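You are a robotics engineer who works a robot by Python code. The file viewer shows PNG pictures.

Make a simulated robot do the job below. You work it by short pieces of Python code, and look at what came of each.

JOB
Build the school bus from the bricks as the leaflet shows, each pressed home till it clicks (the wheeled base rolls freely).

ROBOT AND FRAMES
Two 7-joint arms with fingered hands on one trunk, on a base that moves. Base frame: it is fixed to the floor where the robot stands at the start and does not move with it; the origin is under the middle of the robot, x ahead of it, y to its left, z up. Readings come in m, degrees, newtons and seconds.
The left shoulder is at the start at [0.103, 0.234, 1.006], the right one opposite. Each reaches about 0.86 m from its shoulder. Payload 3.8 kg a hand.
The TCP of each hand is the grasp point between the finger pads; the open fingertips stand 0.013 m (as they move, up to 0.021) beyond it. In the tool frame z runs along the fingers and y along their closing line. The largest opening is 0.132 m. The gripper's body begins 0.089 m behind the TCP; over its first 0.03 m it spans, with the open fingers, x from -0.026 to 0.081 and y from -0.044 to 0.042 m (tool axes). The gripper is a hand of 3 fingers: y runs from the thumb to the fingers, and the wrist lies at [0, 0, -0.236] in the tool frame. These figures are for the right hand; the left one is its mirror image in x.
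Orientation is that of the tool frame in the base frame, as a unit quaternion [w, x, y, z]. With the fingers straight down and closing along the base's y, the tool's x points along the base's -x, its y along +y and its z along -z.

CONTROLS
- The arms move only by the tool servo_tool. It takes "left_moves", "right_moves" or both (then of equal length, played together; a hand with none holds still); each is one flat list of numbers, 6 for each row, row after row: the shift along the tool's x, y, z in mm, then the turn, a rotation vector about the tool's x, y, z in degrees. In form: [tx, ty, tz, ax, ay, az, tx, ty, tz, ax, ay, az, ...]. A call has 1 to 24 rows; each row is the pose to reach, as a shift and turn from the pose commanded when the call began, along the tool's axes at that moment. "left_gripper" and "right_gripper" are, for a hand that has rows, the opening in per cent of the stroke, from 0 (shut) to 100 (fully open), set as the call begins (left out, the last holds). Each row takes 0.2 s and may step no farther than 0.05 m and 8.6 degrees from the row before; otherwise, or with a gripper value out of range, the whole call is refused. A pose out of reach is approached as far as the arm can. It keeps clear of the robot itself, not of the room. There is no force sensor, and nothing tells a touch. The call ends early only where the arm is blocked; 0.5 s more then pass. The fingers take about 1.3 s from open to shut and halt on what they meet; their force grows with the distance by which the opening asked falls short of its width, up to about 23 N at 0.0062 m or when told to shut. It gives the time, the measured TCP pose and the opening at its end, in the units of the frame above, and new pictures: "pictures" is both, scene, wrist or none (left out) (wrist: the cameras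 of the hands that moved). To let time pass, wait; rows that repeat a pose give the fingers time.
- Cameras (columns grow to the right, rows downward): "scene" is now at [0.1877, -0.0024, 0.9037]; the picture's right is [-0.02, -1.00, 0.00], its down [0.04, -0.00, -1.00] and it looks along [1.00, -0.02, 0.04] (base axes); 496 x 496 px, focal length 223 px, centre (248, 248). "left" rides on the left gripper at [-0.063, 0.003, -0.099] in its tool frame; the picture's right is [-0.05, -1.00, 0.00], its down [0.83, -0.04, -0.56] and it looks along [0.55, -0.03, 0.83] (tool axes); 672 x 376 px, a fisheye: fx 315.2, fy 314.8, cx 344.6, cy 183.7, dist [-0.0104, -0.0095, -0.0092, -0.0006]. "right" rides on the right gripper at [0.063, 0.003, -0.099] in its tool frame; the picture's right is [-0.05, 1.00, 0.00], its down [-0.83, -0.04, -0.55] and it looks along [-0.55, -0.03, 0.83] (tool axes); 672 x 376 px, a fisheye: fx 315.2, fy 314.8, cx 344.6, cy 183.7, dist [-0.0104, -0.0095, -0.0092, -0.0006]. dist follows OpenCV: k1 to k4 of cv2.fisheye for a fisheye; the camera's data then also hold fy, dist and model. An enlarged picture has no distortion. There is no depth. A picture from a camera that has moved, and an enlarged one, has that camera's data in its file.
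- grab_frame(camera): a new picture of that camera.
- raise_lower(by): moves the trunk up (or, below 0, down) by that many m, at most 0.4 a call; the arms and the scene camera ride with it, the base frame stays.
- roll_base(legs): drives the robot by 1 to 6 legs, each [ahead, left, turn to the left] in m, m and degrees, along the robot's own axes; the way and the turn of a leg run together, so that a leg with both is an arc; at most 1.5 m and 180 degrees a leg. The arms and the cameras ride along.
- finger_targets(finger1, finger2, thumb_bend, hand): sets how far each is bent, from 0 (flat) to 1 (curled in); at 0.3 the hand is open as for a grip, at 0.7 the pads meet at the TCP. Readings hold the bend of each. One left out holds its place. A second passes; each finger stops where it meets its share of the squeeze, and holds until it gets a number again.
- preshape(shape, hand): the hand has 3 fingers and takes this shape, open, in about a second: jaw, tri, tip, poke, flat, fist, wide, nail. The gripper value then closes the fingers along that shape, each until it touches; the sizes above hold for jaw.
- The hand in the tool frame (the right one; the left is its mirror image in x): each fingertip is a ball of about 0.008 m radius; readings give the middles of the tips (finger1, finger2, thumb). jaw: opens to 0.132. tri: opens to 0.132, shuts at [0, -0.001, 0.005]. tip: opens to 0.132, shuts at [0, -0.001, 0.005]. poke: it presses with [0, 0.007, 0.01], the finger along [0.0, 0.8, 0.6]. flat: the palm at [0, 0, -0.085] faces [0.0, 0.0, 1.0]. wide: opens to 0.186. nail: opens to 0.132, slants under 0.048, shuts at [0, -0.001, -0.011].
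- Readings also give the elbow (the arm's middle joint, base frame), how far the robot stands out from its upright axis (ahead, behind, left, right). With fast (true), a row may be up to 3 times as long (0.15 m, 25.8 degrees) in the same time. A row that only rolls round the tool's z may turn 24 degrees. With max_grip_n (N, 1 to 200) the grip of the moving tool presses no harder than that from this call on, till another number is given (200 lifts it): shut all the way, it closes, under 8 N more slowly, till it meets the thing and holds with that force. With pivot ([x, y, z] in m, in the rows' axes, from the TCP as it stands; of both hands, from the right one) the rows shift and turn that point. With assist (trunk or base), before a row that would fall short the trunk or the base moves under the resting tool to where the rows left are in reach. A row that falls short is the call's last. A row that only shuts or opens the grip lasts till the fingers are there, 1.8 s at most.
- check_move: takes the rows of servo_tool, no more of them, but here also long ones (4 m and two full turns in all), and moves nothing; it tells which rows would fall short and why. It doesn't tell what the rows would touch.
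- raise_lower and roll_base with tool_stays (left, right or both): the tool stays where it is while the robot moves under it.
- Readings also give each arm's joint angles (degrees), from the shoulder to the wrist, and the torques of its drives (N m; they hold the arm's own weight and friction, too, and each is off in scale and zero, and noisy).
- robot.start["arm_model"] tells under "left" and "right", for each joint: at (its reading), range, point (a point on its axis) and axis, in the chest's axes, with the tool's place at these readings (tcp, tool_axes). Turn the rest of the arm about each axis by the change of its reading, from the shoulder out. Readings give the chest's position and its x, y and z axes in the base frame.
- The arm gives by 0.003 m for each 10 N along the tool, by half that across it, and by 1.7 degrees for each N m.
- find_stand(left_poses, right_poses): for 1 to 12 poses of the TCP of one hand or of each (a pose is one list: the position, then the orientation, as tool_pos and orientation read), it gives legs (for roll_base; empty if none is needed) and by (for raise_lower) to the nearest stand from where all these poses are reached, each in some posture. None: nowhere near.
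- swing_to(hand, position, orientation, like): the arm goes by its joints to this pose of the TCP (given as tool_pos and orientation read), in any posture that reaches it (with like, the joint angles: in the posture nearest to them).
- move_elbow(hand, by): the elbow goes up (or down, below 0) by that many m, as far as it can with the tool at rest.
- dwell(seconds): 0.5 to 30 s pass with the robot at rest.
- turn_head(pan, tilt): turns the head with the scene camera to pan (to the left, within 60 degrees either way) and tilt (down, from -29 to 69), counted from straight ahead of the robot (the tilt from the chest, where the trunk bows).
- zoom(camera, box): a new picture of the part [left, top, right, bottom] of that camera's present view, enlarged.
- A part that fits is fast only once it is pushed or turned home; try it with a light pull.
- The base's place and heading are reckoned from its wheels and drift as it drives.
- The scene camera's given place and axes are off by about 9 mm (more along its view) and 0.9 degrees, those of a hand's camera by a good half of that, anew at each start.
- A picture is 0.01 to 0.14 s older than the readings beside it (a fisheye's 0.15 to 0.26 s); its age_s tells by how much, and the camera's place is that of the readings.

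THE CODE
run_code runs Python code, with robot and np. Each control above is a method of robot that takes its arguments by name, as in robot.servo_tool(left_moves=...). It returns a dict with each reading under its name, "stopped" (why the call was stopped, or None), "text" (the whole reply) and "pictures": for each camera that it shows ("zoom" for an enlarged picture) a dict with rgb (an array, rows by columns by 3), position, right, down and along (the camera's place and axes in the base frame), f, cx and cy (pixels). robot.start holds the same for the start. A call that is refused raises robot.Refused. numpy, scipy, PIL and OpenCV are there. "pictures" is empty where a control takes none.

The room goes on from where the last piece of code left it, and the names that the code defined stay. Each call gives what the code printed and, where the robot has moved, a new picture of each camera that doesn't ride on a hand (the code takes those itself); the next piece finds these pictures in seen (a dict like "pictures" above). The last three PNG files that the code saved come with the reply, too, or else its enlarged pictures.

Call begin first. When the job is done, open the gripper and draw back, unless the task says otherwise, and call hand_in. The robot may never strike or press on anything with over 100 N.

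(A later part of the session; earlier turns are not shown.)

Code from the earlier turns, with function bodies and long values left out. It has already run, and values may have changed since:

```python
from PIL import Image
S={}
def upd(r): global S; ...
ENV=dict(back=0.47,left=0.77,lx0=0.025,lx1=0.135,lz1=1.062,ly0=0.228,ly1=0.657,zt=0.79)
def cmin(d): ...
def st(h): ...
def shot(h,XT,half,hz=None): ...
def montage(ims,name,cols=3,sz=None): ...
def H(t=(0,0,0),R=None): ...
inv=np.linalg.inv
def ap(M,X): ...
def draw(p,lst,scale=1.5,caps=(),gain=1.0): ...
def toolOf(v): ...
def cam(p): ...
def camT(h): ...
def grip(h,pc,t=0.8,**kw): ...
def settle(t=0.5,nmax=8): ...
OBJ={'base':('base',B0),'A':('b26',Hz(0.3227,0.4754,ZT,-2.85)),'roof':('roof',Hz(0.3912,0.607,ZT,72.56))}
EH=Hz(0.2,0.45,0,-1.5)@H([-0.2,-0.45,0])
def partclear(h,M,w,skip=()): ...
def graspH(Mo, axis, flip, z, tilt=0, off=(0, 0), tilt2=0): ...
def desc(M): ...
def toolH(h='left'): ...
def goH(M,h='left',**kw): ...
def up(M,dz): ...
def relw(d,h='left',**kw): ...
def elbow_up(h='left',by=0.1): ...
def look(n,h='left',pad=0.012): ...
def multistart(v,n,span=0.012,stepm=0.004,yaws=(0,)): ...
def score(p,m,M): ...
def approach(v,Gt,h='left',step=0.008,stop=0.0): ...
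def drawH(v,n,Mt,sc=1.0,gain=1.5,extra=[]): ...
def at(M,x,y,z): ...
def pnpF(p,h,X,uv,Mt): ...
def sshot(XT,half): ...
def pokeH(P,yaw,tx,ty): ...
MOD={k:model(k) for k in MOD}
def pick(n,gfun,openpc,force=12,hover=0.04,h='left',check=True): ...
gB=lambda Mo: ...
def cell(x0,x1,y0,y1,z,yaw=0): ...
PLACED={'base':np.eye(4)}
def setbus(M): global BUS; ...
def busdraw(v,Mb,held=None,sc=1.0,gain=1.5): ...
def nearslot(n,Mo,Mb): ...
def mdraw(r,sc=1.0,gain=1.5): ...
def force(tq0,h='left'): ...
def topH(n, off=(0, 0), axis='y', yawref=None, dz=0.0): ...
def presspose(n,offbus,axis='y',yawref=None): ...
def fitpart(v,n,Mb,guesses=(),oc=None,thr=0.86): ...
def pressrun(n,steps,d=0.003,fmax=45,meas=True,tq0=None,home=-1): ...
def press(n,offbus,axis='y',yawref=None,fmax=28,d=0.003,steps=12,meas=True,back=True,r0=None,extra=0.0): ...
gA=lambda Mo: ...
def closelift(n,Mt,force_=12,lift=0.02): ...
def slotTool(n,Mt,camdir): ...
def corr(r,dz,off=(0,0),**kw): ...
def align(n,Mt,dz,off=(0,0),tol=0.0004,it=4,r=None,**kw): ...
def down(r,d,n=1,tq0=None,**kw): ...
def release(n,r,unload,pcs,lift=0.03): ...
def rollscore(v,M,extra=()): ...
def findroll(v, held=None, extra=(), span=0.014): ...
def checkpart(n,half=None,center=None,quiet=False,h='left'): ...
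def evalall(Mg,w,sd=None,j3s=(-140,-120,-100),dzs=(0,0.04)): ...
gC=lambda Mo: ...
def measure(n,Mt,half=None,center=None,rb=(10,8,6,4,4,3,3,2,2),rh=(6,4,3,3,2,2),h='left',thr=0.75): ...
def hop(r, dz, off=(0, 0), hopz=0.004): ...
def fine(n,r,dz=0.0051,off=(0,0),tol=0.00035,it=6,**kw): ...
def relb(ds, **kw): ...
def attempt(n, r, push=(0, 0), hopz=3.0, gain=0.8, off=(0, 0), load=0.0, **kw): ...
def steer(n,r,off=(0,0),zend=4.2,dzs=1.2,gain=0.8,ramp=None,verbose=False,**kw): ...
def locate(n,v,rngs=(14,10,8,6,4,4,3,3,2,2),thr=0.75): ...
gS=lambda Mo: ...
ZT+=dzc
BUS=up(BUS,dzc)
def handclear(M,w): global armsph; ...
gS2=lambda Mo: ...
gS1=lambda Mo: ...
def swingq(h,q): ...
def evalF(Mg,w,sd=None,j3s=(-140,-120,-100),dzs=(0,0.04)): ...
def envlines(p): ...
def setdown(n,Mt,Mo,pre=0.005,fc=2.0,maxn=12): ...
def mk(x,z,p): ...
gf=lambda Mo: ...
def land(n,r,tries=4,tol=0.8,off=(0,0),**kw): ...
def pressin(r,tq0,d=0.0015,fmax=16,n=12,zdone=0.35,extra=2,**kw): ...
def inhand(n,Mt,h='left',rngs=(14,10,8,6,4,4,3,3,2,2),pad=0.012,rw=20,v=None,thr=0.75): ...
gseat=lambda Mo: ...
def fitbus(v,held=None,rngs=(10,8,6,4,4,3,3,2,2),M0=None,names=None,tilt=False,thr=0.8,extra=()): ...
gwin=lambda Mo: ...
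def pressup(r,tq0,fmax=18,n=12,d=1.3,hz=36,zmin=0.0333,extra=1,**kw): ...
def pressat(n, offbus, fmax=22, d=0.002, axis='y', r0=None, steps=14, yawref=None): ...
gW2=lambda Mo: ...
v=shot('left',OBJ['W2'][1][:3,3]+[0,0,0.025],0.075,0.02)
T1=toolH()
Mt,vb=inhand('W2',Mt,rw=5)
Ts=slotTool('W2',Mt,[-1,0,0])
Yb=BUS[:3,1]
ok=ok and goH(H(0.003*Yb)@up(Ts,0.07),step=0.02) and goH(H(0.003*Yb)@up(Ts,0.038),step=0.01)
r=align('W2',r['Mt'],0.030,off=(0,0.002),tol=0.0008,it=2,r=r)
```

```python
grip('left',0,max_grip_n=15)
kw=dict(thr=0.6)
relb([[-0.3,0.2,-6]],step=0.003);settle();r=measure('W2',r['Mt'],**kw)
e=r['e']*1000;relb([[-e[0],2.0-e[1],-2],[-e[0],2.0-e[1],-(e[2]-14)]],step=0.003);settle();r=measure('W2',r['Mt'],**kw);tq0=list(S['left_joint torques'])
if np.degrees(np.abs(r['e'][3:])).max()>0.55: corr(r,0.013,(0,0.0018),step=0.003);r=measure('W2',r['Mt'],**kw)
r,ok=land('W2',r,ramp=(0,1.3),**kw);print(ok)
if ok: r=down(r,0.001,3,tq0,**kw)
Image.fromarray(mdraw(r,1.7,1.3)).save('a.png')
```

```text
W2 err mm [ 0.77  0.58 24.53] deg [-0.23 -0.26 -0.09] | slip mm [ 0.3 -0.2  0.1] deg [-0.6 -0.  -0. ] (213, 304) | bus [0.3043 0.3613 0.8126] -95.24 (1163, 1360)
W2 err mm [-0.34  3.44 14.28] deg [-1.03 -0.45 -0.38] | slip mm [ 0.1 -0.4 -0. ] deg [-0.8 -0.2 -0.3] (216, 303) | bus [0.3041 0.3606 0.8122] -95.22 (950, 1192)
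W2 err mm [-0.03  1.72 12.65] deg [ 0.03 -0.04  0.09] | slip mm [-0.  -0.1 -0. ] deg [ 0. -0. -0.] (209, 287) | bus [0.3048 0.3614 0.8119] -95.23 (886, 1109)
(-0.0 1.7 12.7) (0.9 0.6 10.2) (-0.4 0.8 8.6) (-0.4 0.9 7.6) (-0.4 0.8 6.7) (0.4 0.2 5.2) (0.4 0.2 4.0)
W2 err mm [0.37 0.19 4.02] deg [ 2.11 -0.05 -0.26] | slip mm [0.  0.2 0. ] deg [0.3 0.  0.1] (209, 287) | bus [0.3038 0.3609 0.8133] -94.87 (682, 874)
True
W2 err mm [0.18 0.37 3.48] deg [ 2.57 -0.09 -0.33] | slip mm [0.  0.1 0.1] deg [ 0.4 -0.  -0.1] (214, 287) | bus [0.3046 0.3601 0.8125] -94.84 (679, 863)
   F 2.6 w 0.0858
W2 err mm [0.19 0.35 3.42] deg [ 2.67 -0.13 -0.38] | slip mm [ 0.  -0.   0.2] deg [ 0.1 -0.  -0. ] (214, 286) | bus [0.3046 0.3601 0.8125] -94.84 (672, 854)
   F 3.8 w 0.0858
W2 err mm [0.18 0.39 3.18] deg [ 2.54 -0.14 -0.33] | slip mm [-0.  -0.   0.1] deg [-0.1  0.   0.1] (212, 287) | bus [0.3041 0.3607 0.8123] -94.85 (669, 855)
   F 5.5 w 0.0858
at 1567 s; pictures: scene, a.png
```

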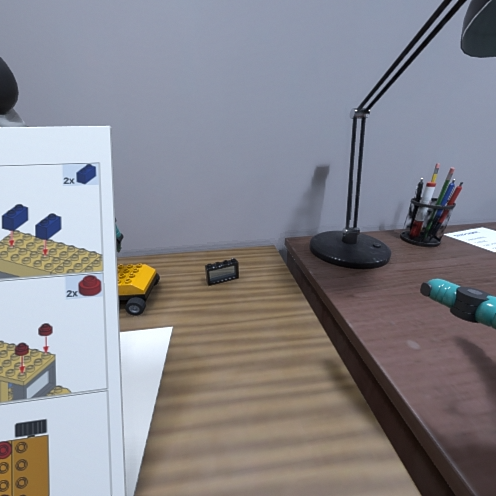

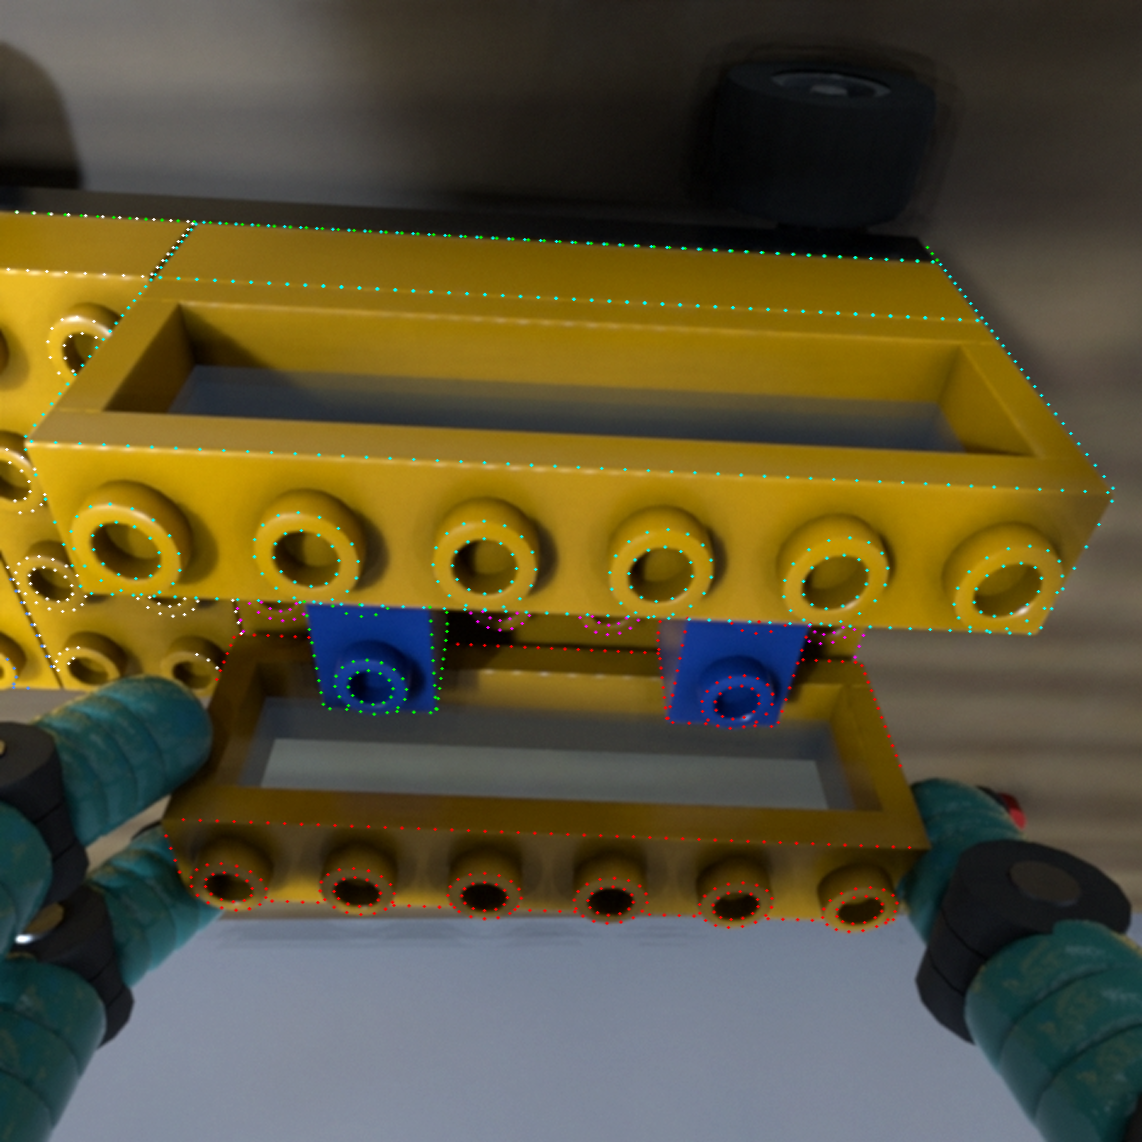

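```python
grip('left',0,max_grip_n=20)
def pressup(r,tq0,fmax=18,n=12,d=1.3,hz=36,zmin=0.0333,extra=1,xlean=False,**kw):
    k=0;tot=0;cum=np.zeros(2)
    for i in range(n):
        a=r['e'][3:];cy=0 if xlean else np.clip(a[0]*hz*0.7,-0.8,0.8);cx=np.clip(-a[1]*hz*0.7,-0.8,0.8) if xlean else 0
        if np.abs(cum+[cx,cy]).max()>3: cx=cy=0
        cum+=[cx,cy]
        relb([[cx,cy,-d]],step=0.001);settle();r=measure(r['n'],r['Mt'],rb=(6,4,3,2,2),**kw);tot+=d/1000
        tz=ap(inv(r['Mt']),np.array(S['left_fingertips']))[:,2];F=force(tq0);print('   F',F,'tipz',(tz*1000).round(1))
        if r['e'][2]<0.0005: k+=1
        if k>extra or F>fmax or tz.min()<zmin: break
    print('cum',cum);return r,tot
r,tot=pressup(r,tq0,fmax=20,hz=29,zmin=0.02,**kw)
Image.fromarray(mdraw(r,1.7,1.3)).save('a.png')
```

```text
W2 err mm [0.22 0.34 3.06] deg [ 1.81 -0.14 -0.45] | slip mm [ 0.1 -0.8  0.4] deg [-0.7 -0.1 -0.2] (199, 285) | bus [0.3036 0.359  0.8128] -94.88 (675, 855)
   F 6.2 tipz [24.6 30.1 29.9]
W2 err mm [0.2  0.37 3.02] deg [ 1.24 -0.13 -0.46] | slip mm [-0.  -0.3  0. ] deg [-0.6  0.  -0. ] (203, 285) | bus [0.3036 0.3591 0.8128] -94.88 (681, 864)
   F 5.6 tipz [24.4 30.2 29.8]
W2 err mm [0.24 0.41 2.82] deg [ 0.15 -0.18 -0.45] | slip mm [ 0.  -0.5  0.2] deg [-1.  0.  0.] (195, 283) | bus [0.304  0.3601 0.8125] -94.97 (659, 861)
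   F 7.4 tipz [24.1 30.3 29.7]
W2 err mm [0.23 0.43 2.7 ] deg [-0.6  -0.16 -0.4 ] | slip mm [ 0.  -0.3  0.1] deg [-0.8  0.   0.1] (202, 282) | bus [0.304  0.3598 0.8124] -94.97 (660, 865)
   F 8.7 tipz [25.6 30.4 29.5]
W2 err mm [0.23 0.46 2.57] deg [-1.17 -0.15 -0.38] | slip mm [ 0.1 -0.4  0.3] deg [-0.7  0.   0. ] (197, 281) | bus [0.3044 0.3586 0.8139] -94.89 (669, 862)
   F 12.9 tipz [25.2 30.2 29.2]
W2 err mm [ 0.63 -0.85  2.67] deg [-0.43 -0.79 -1.26] | slip mm [ 0.4 -0.4  0.4] deg [ 0.6 -0.6 -0.9] (198, 281) | bus [0.3047 0.3578 0.8128] -94.85 (647, 839)
   F 14.7 tipz [24.3 29.2 29.3]
W2 err mm [0.21 0.39 0.54] deg [ 1.34 -0.17 -0.49] | slip mm [-0.3  1.5 -0.2] deg [1.9 0.6 0.7] (201, 281) | bus [0.3038 0.3587 0.8135] -94.92 (632, 817)
   F 13.4 tipz [25.4 29.5 29. ]
W2 err mm [0.2  0.31 0.29] deg [-0.03 -0.16 -0.51] | slip mm [-0.  -0.7 -0. ] deg [-1.3 -0.   0. ] (193, 282) | bus [0.3046 0.359  0.8132] -94.88 (640, 821)
   F 12.5 tipz [25.2 29.8 29.1]
W2 err mm [ 0.13  0.42 -0.19] deg [ 0.21 -0.2  -0.4 ] | slip mm [0.  0.1 0.3] deg [0.2 0.1 0.1] (185, 276) | bus [0.3036 0.3577 0.8129] -95.04 (603, 801)
   F 17.5 tipz [25.  29.5 27.9]
cum [0.     1.6199]
at 1584 s; pictures: scene, a.png
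```

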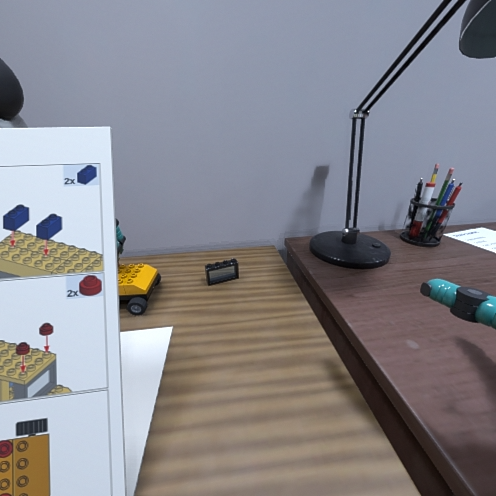

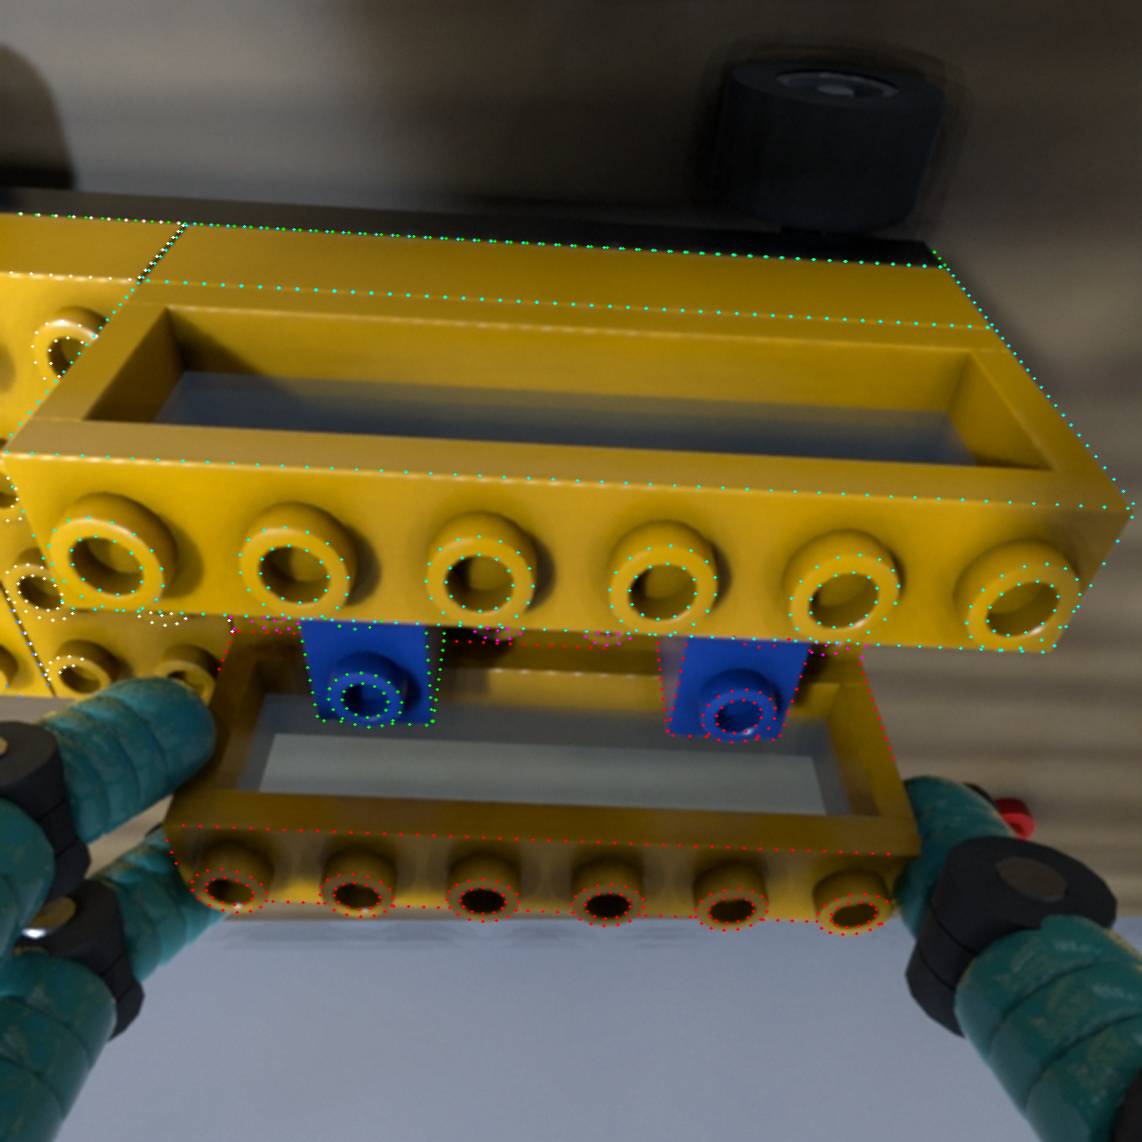

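```python
relb([[0,-0.5,8]],step=0.0015);settle();print(force(tq0))
r=release('W2',r,0.001,(72,84),lift=0.045)
PLACED['W2']=inv(r['Mb'])@r['L'];setbus(BUS)
Tp=presspose('W2',(0.024,0),'y',yawref=np.array([0,1.,0]));print(desc(Tp))
ok=goH(at(toolH(),0.33,0.385,0.94)) and goH(up(Tp,0.04));elbow_up();grip('left',0,max_grip_n=23)
if ok:
    goH(up(Tp,0.02));settle()
    pressat('W2',(0.024,0));pressat('W2',(-0.024,0))
    relb([[24,-20,8]]);grip('left',60);r=checkpart('W2');r1=checkpart('W1')
    Image.fromarray(mdraw(r,1.6,1.1)).save('a.png')
```

```text
2.9
W2 err mm [ 0.21  0.34 -0.25] deg [ 0.02 -0.36 -0.48] | slip mm [ 0.   0.2 -1.4] deg [ 0.2 -0.2 -0.1] (204, 280) | bus [0.3032 0.361  0.8122] -94.94 (645, 846)
W2 seat(bus axes) mm [ 0.07  0.64 -0.37] deg [ 0.52 -0.14 -0.21] (276, 308) | bus [0.3039 0.3605 0.8114] -95.03 (838, 1009)
p [0.3285 0.3663 0.8862] z [ 0.  0. -1.] cam side [-0.09 -1.   -0.  ]
left T [0.3306 0.3659 0.925 ] z [ 0.003 -0.002 -1.   ] yaw -94.7 elb [0.141 0.52  1.336] w 0.109 q [131.5, 67.8, -144.0, 95.0, 126.0, -51.0, 40.3] ('back', 0.078)
corr [-0.4  0.5  3.4] (977, 1165)
[(-0.4, np.float64(4.5)), (-0.0, np.float64(0.7)), (-0.7, np.float64(-0.9)), (3.0, np.float64(-2.2)), (5.1, np.float64(-1.5)), (6.1, np.float64(-2.9)), (8.9, np.float64(-3.0)), (11.3, np.float64(-3.0)), (14.8, np.float64(-3.1)), (16.1, np.float64(-3.4)), (22.0, np.float64(-4.0)), (23.5, np.float64(-4.1))] [-0.0024  0.0022 -0.0027  0.001  -0.0036  0.0011]
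corr [ 0.1 -0.4  5.3] (1281, 1557)
[(-0.3, np.float64(3.6)), (0.1, np.float64(2.1)), (-0.7, np.float64(-1.0)), (-0.5, np.float64(-1.3)), (1.8, np.float64(-1.7)), (4.5, np.float64(-2.3)), (8.5, np.float64(-4.0)), (12.4, np.float64(-3.9)), (14.1, np.float64(-2.5)), (15.9, np.float64(-2.5)), (21.6, np.float64(-3.5)), (25.3, np.float64(-4.4))] [-0.0029  0.0013 -0.0026  0.0023 -0.0022  0.0009]
W2 seat(bus axes) mm [-0.56  0.66 -0.53] deg [0.82 0.4  0.07] (284, 334) | bus [0.3047 0.3599 0.812 ] -95.21 (1081, 1288)
W1 seat(bus axes) mm [-0.69 -0.59 -0.57] deg [-0.64  0.57 -0.11] (307, 334) | bus [0.3047 0.36   0.812 ] -95.19 (1061, 1293)
at 1677 s; pictures: scene, a.png
```

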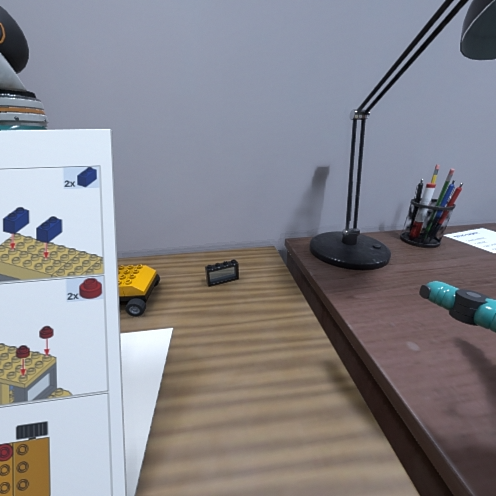

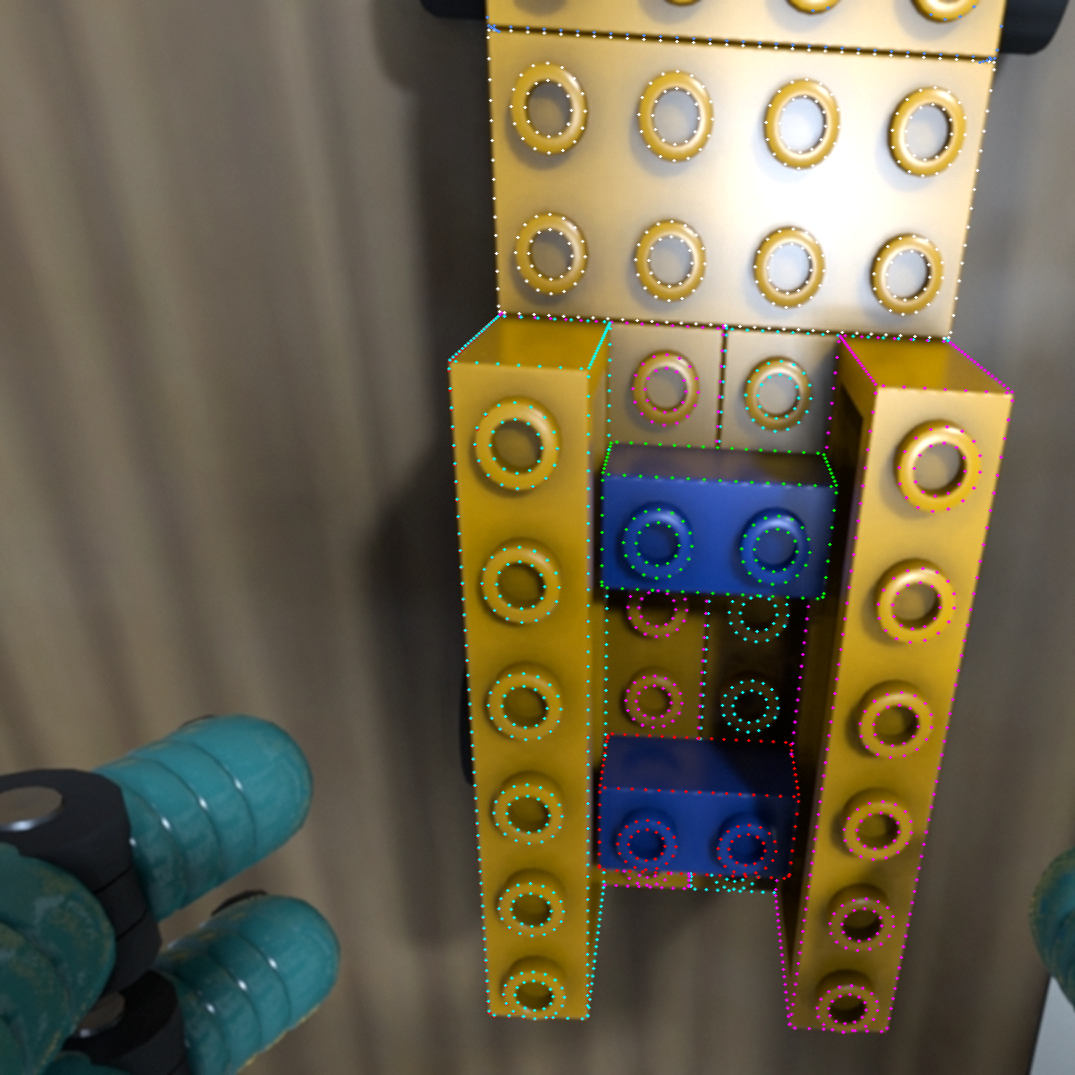

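```python
gK=lambda Mo:graspH(Mo,'y',-1,0.0360,0,tilt2=-1.5)
Gq=gK(OBJ['K'][1]);print(desc(Gq),evalF(Gq,0.03))
T1=toolH();ok=goH(at(T1,0.32,0.33,0.95));grip('left',21,max_grip_n=12)
ok=ok and goH(at(Gq,0.33,0.18,0.93));elbow_up()
ok=ok and goH(H([0.025,0,0])@up(Gq,0.05),step=0.015);settle();st('left')
v=look('K',pad=0.02);M=multistart(v,'K',0.008);OBJ['K']=('win4',H([0,0,ZT-M[2,3]])@M)
Image.fromarray(draw(v,[(MOD['win4'],inv(cam(v))@M)],1.5,gain=1.8)).save('a.png')
```

```text
p [0.3322 0.1566 0.8211] z [ 0.03  0.01 -1.  ] cam side [ 0.25 -0.97 -0.  ] [(-140, (0.083, 'leaf'), [118, 31, -140, 71, 141, -44, 69]), (-120, (0.078, 'leaf'), [109, 39, -120, 72, 117, -54, 79]), (-100, (0.062, 'leaf'), [99, 42, -100, 72, 100, -65, 84])]
left T [0.3302 0.1813 0.9293] z [ 0.03   0.003 -1.   ] yaw -75.4 elb [0.158 0.365 1.328] w 0.0276 q [132.4, 40.6, -140.4, 81.3, 140.8, -50.9, 68.0] ('back', 0.088)
left T [0.358  0.1573 0.8712] z [ 0.028  0.007 -1.   ] yaw -75.2 elb [0.18  0.35  1.261] w 0.0276 q [118.8, 36.6, -130.7, 67.6, 133.4, -54.4, 68.9] ('back', 0.06)
K xyz [0.3286 0.1563 0.7791] yaw 104.36 tilt(zaxis) [0. 0.] [(177, 205)]
at 1691 s; pictures: scene, a.png
```

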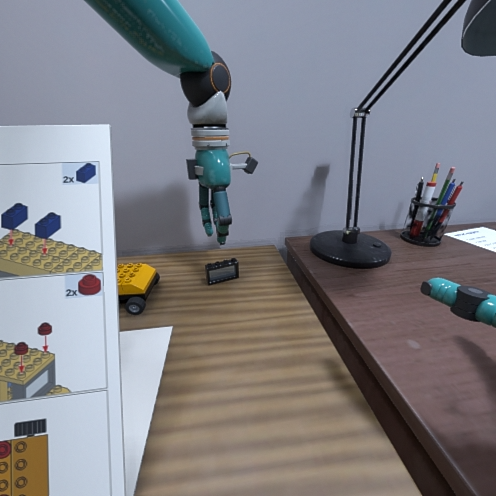

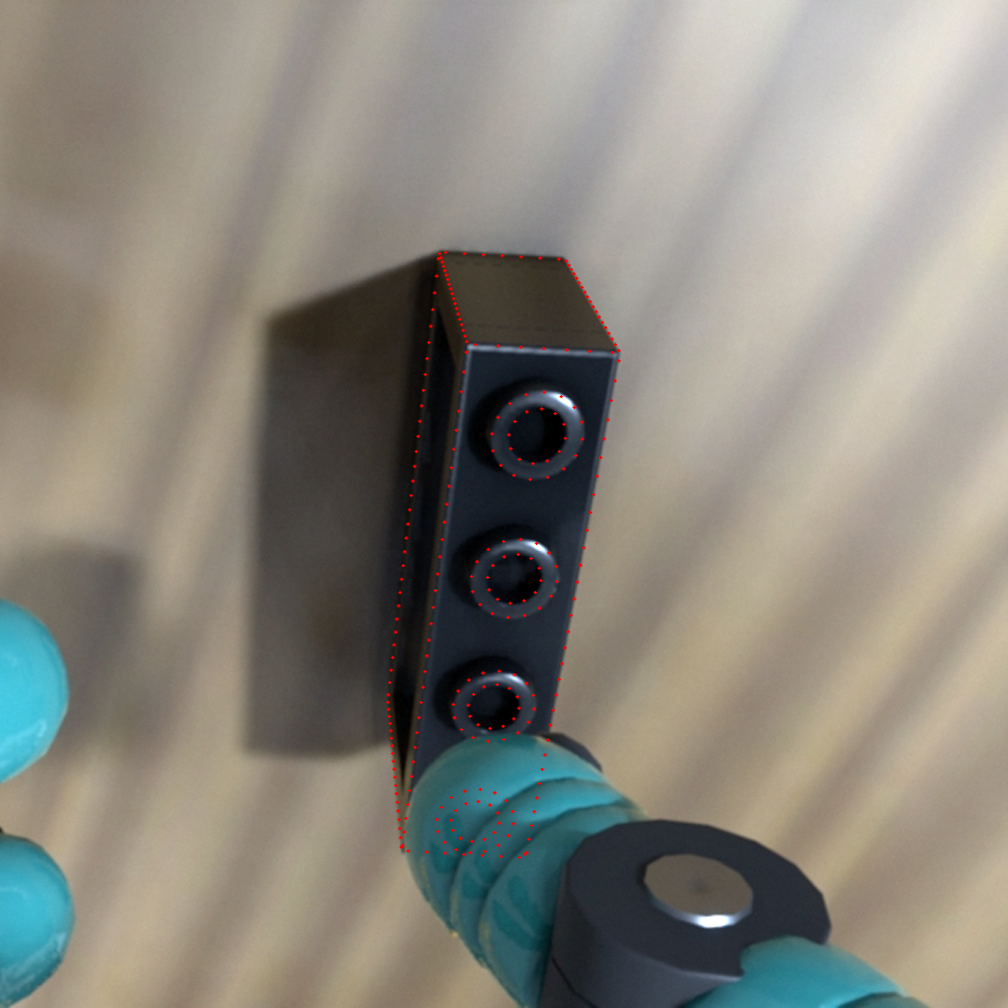

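```python
goH(up(gK(OBJ['K'][1]),0.035),step=0.01);settle()
Mt,v=pick('K',gK,21);tp=ap(inv(Mt),np.array(S['left_fingertips']));print(tp.round(4).tolist())
if np.abs(tp[:,2].mean()-0.0362)>0.0008:
    relw([0,0,0.0362-tp[:,2].mean()],step=0.002);settle();v=look('K');M=locate('K',v,rngs=(8,6,4,3,2,2));Mt=inv(toolOf(v))@M;tp=ap(inv(Mt),np.array(S['left_fingertips']));print(tp.round(4).tolist())
if np.abs(tp[:,2].mean()-0.0362)<0.0013: Mt,v=closelift('K',Mt,12,lift=0.02)
montage([draw(v,[(MOD['win4'],inv(camT('left'))@Mt)],1.5,gain=1.8)],'a.png')
```

```text
K xyz [0.3293 0.1557 0.7808] yaw 104.54 tilt(zaxis) [0. 0.] shift mm [ 0.7 -0.6  0.7] [(178, 237)]
parts ('base', 0.093)
left T [0.3308 0.1535 0.8209] z [ 0.029  0.004 -1.   ] yaw -75.4 elb [0.191 0.36  1.23 ] w 0.0276 q [112.7, 37.5, -124.5, 72.9, 121.3, -51.2, 78.6] ('leaf', 0.079)
K xyz [0.3295 0.155  0.7804] yaw 104.64 tilt(zaxis) [0. 0.] shift mm [ 0.2 -0.7  0.3] [(185, 234)]
err in tool mm [ 1.01 -0.47  0.96] [ 0.17  0.17 -0.05]
K xyz [0.3285 0.1554 0.7804] yaw 104.65 tilt(zaxis) [0. 0.] shift mm [-0.8 -0.2  0.3] [(190, 234)]
err in tool mm [ 0.16 -0.34 -0.18]
[[-0.012, -0.0229, 0.0363], [0.012, -0.0223, 0.0359], [-0.0008, 0.0229, 0.0365]]
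width 0.0118
inhand K d mm [-0.04  0.38  0.8 ] deg [ 0.76 -0.07 -0.11] (166, 207) | world xyz [0.3281 0.1553 0.7811] yaw 104.54 tilt(zaxis) [0.75 0.12]
inhand K d mm [ 0.04 -0.01 -0.04] deg [ 0.   -0.02  0.01] (162, 207) | world xyz [0.3274 0.1545 0.8001] yaw 104.52 tilt(zaxis) [0.73 0.04]
width 0.0118 tips in part [[-0.012, -0.0146, 0.0355], [0.0123, -0.0138, 0.0361], [-0.0002, 0.0143, 0.0359]]
at 1703 s; pictures: scene, a.png
```

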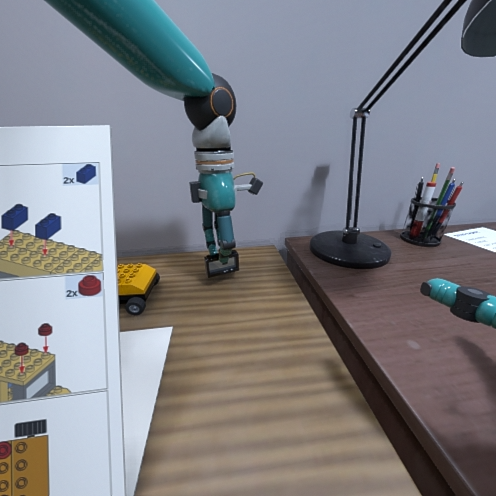

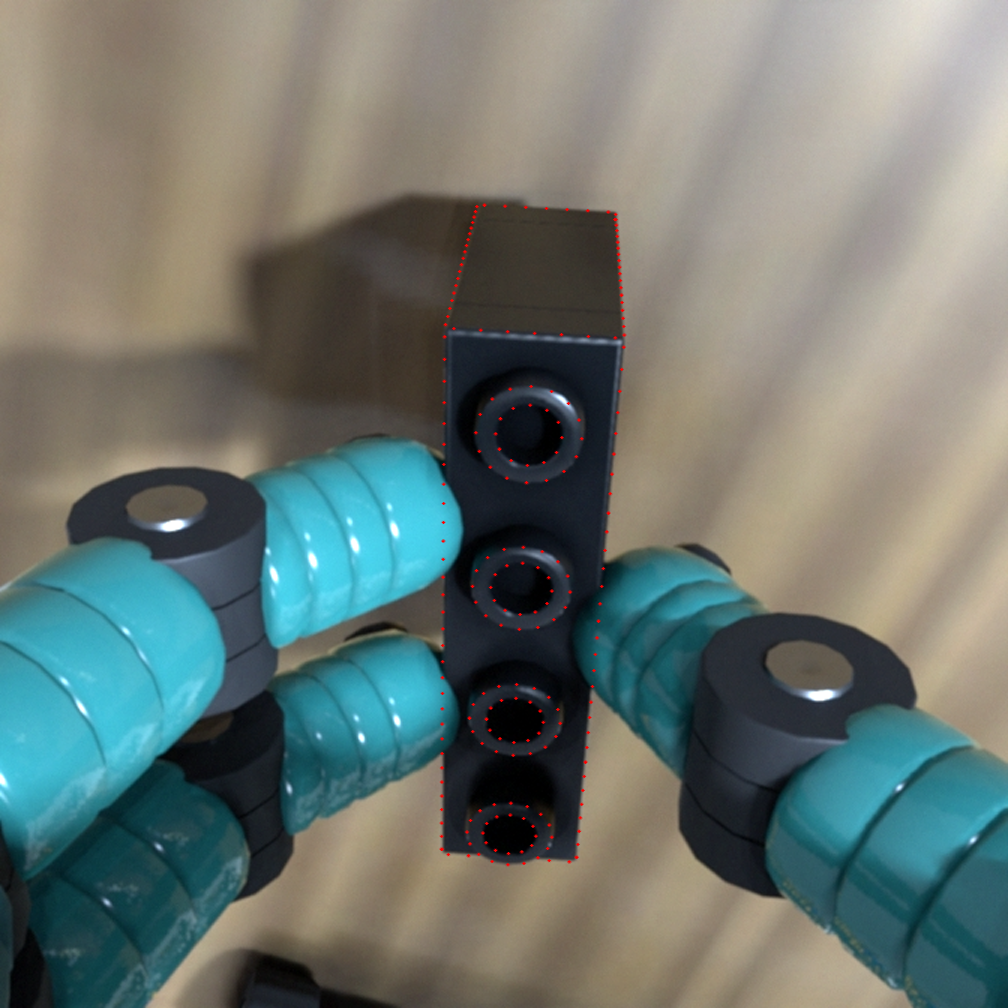

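```python
T1=toolH();goH(up(T1,0.08),step=0.02)
o=upd(robot.turn_head(pan=52,tilt=35))
def leafpt(y,s): # s: 0 bottom .. 1 top
    return ap(EH,np.array([[ENV['lx0']+0.006+(ENV['lx1']-ENV['lx0'])*s,y,ZT+(ENV['lz1']-ZT)*s]]))[0]
ims=[sshot(leafpt(y,0.47),0.058)['rgb'] for y in(0.595,0.492,0.39,0.29)]
montage(ims[:2],'a.png',2,900);montage(ims[2:],'b.png',2,900)
```

```text
at 1707 s; pictures: scene, a.png, b.png
```

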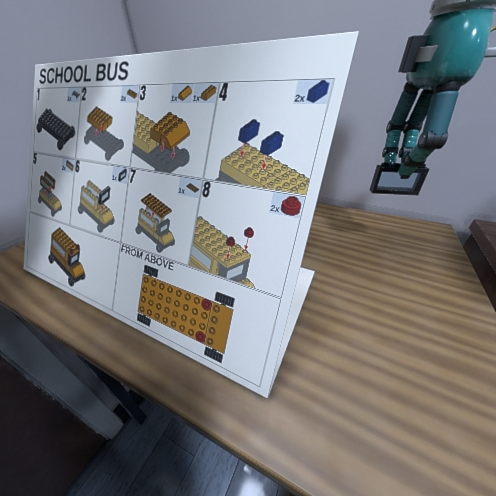

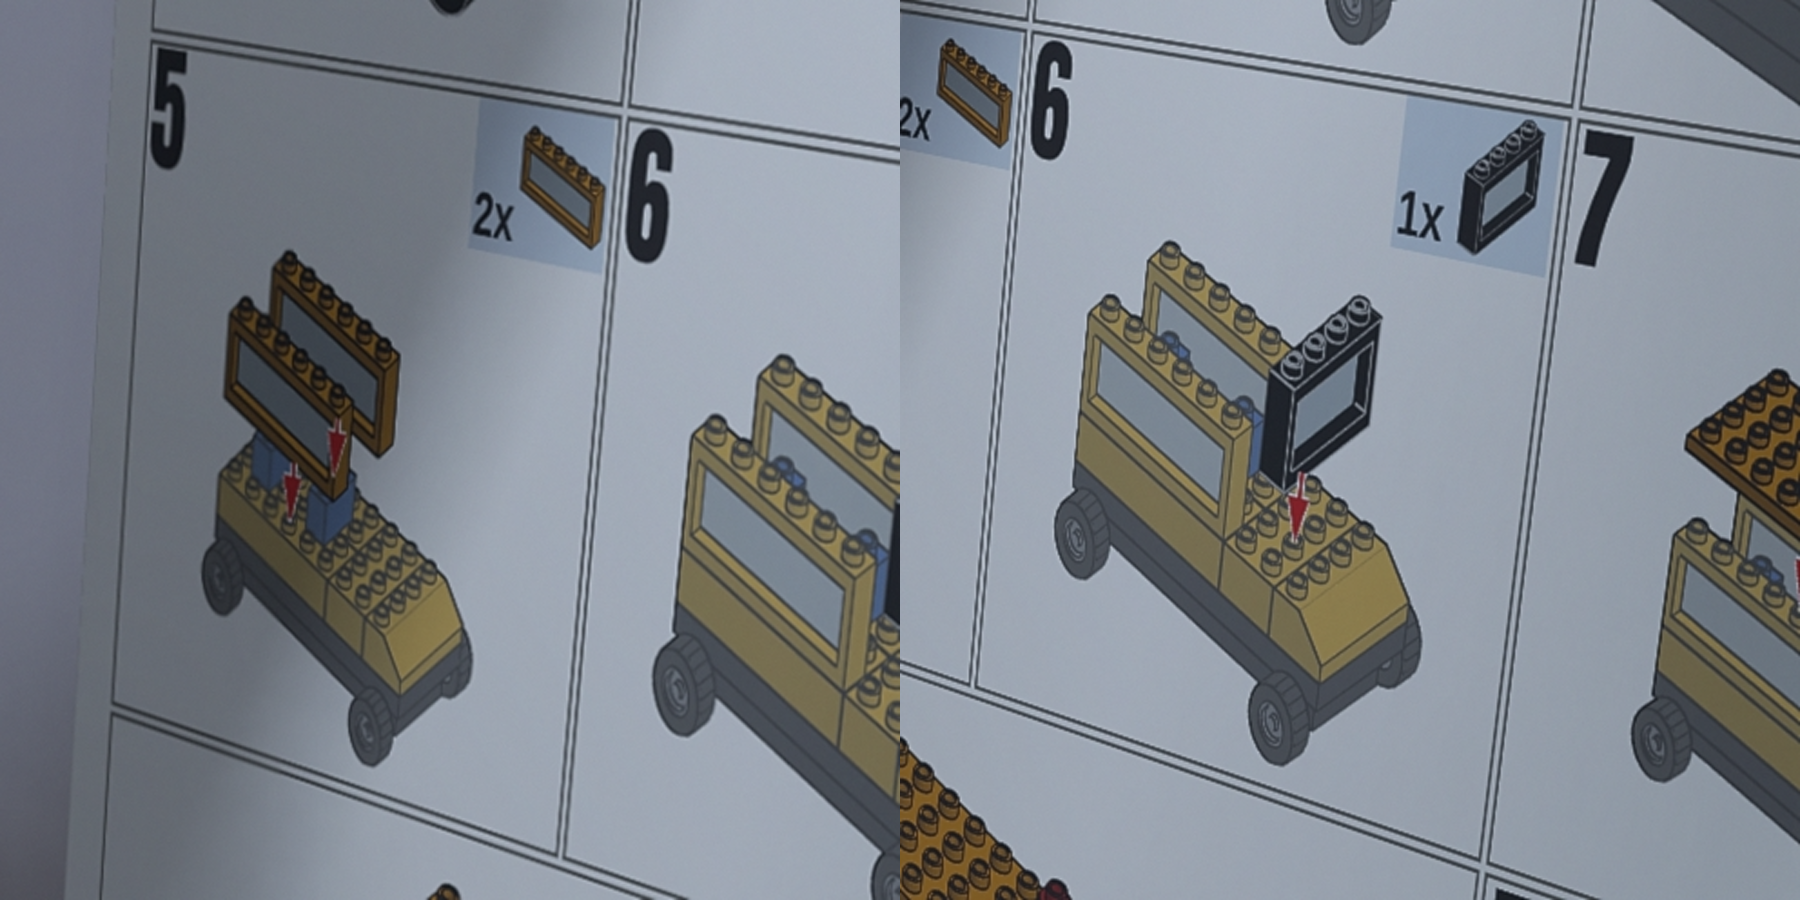

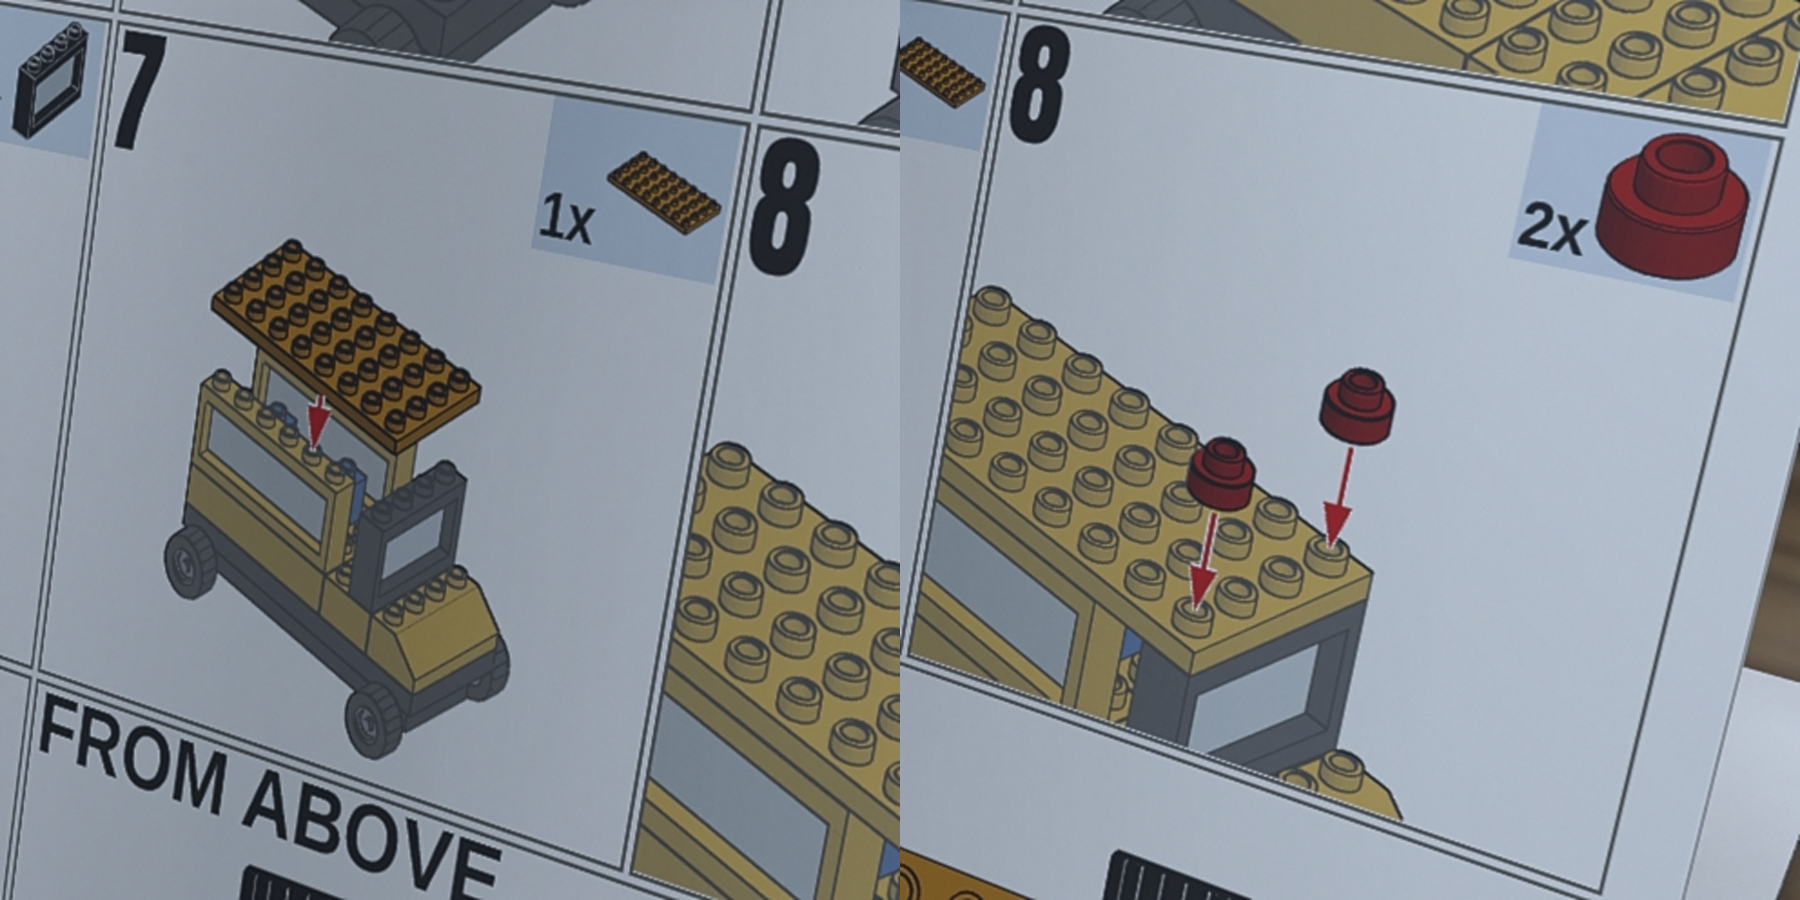

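```python
upd(robot.turn_head(pan=20,tilt=25))
Ts=slotTool('K',Mt,[-1,0,0]);print(desc(Ts),cmin(partclear('left',Ts,0.024,['K'])),evalF(Ts,0.024))
ok=goH(at(Ts,0.32,0.24,0.94),aseg=15,step=0.02);elbow_up()
ok=ok and goH(H(0.004*BUS[:3,0])@up(Ts,0.055),step=0.02) and goH(H(0.002*BUS[:3,0])@up(Ts,0.025),step=0.01);settle();st('left')
r=measure('K',Mt,**kw)
r=align('K',r['Mt'],0.012,tol=0.0008,it=2,r=r,**kw)
Image.fromarray(mdraw(r,1.7,1.2)).save('a.png')
```

```text
p [0.3009 0.3201 0.8709] z [-0.   -0.03 -1.  ] cam side [-1.    0.09  0.  ] ('W1', 0.007) [(-140, (0.036, 'leaf'), [126, 64, -140, 100, 120, -43, -39]), (-120, (0.036, 'leaf'), [113, 71, -120, 100, 107, -54, -33]), (-100, (0.036, 'leaf'), [100, 74, -100, 101, 99, -64, -30])]
left T [0.3184 0.2419 0.9389] z [-0.005 -0.031 -1.   ] yaw 175.1 elb [0.148 0.415 1.355] w 0.0113 q [135.6, 48.9, -146.0, 89.9, 142.9, -47.4, -47.9] ('leaf', 0.056)
left T [0.3006 0.3181 0.8957] z [-0.008 -0.04  -0.999] yaw 174.4 elb [0.153 0.487 1.338] w 0.0113 q [134.0, 61.9, -147.2, 101.1, 128.3, -41.8, -44.4] ('leaf', 0.037)
K err mm [ 2.73  0.38 22.77] deg [ 0.54 -0.02 -0.4 ] | slip mm [ 0.8  0.2 -0.7] deg [ 0.4 -0.6 -0. ] (166, 207) | bus [0.305  0.3607 0.8128] -95.24 (669, 793)
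K err mm [-0.22 -1.6  13.54] deg [-0.56  0.06 -0.04] | slip mm [-0.9  0.1  0.6] deg [ 0.2  0.7 -0.1] (169, 207) | bus [0.305  0.3601 0.8128] -95.19 (611, 728)
K err mm [-0.28 -0.13 11.55] deg [-0.13  0.13 -0.07] | slip mm [-0.  0.  0.] deg [ 0. -0. -0.] (177, 207) | bus [0.3049 0.3605 0.813 ] -95.19 (614, 736)
at 1724 s; pictures: scene, a.png
```

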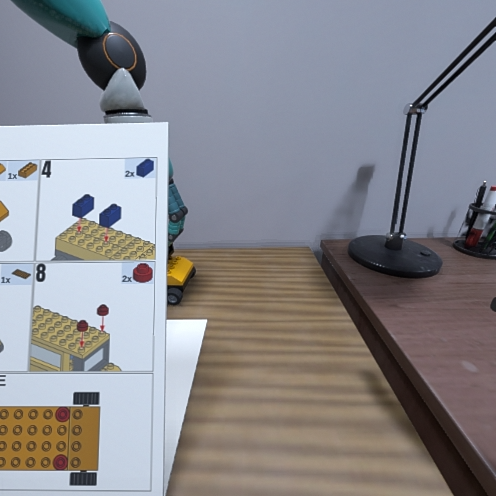

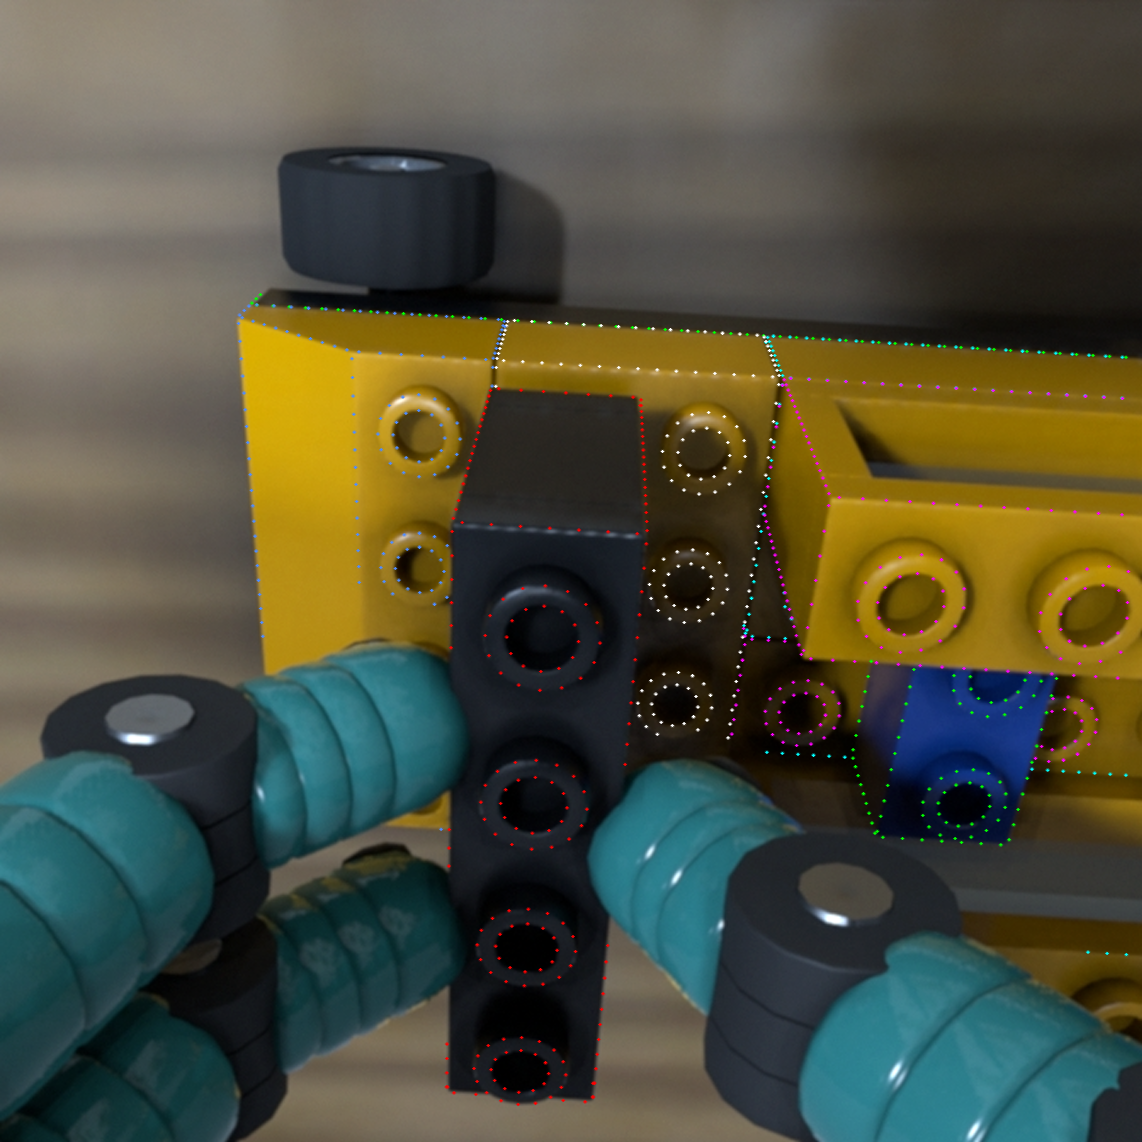

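```python
grip('left',0,max_grip_n=17);r=measure('K',r['Mt'],**kw);tq0=list(S['left_joint torques'])
r,ok=land('K',r,**kw);print(ok)
if ok:
    r=down(r,0.001,3,tq0,**kw)
    if r['e'][2]<0.0036 and np.abs(r['e'][:2]).max()<0.0008:
        r,tot=pressup(r,tq0,fmax=16,hz=0,zmin=0.0333,**kw)
Image.fromarray(mdraw(r,1.7,1.2)).save('a.png')
```

```text
K err mm [-0.12 -0.06 11.69] deg [-0.05 -0.52  0.05] | slip mm [ 0.1 -0.2  0.2] deg [-0.7 -0.1  0.1] (174, 205) | bus [0.3049 0.3606 0.813 ] -95.18 (623, 738)
(-0.1 -0.1 11.7) (-0.1 -0.1 9.7) (0.8 1.0 7.7) (-0.6 -0.1 6.2) (-0.5 -0.1 5.2) (0.4 -0.0 5.1) (0.4 -0.1 4.1)
K err mm [ 0.42 -0.05  4.09] deg [-0.   -0.35  0.08] | slip mm [ 0. -0. -0.] deg [-0. -0. -0.] (168, 204) | bus [0.305  0.3604 0.8125] -95.26 (562, 677)
True
K err mm [0.17 0.29 3.21] deg [ 0.38 -0.65 -0.07] | slip mm [ 0.2 -0.2  0.1] deg [-0.3 -0.4 -0.2] (164, 205) | bus [0.304  0.3599 0.8121] -95.21 (562, 675)
   F -0.9 w 0.0122
K err mm [-0.12  0.28  3.14] deg [ 0.31 -0.19 -0.04] | slip mm [-0.   0.3  0.3] deg [0.5 0.1 0. ] (171, 205) | bus [0.304  0.3599 0.8121] -95.16 (568, 666)
   F 1.6 w 0.0122
K err mm [-0.13  0.31  2.9 ] deg [ 0.3   0.06 -0.05] | slip mm [-0.   0.1  0.2] deg [ 0.2  0.1 -0. ] (168, 207) | bus [0.3046 0.36   0.8136] -95.23 (555, 667)
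   F 3.3 w 0.0123
K err mm [0.18 0.47 0.95] deg [ 1.79 -0.18  0.02] | slip mm [ 0.9 -0.2  0. ] deg [-0.2 -1.6  0.2] (162, 208) | bus [0.3041 0.3604 0.8127] -95.05 (527, 638)
   F 2.3 tipz [35.5 35.4 36.2]
K err mm [0.13 0.42 0.5 ] deg [ 0.64 -0.13  0.01] | slip mm [-0.7 -0.   0.2] deg [-0.   1.2 -0. ] (167, 207) | bus [0.3052 0.3596 0.813 ] -95.08 (529, 638)
   F 4.6 tipz [35.  35.5 35.9]
K err mm [ 0.13  0.43 -0.27] deg [ 0.28 -0.19  0.05] | slip mm [-0.1 -0.   0. ] deg [0.  0.4 0.1] (164, 206) | bus [0.3054 0.3597 0.8128] -95.04 (516, 631)
   F 4.6 tipz [34.9 35.6 35.9]
cum [0. 0.]
at 1745 s; pictures: scene, a.png
```

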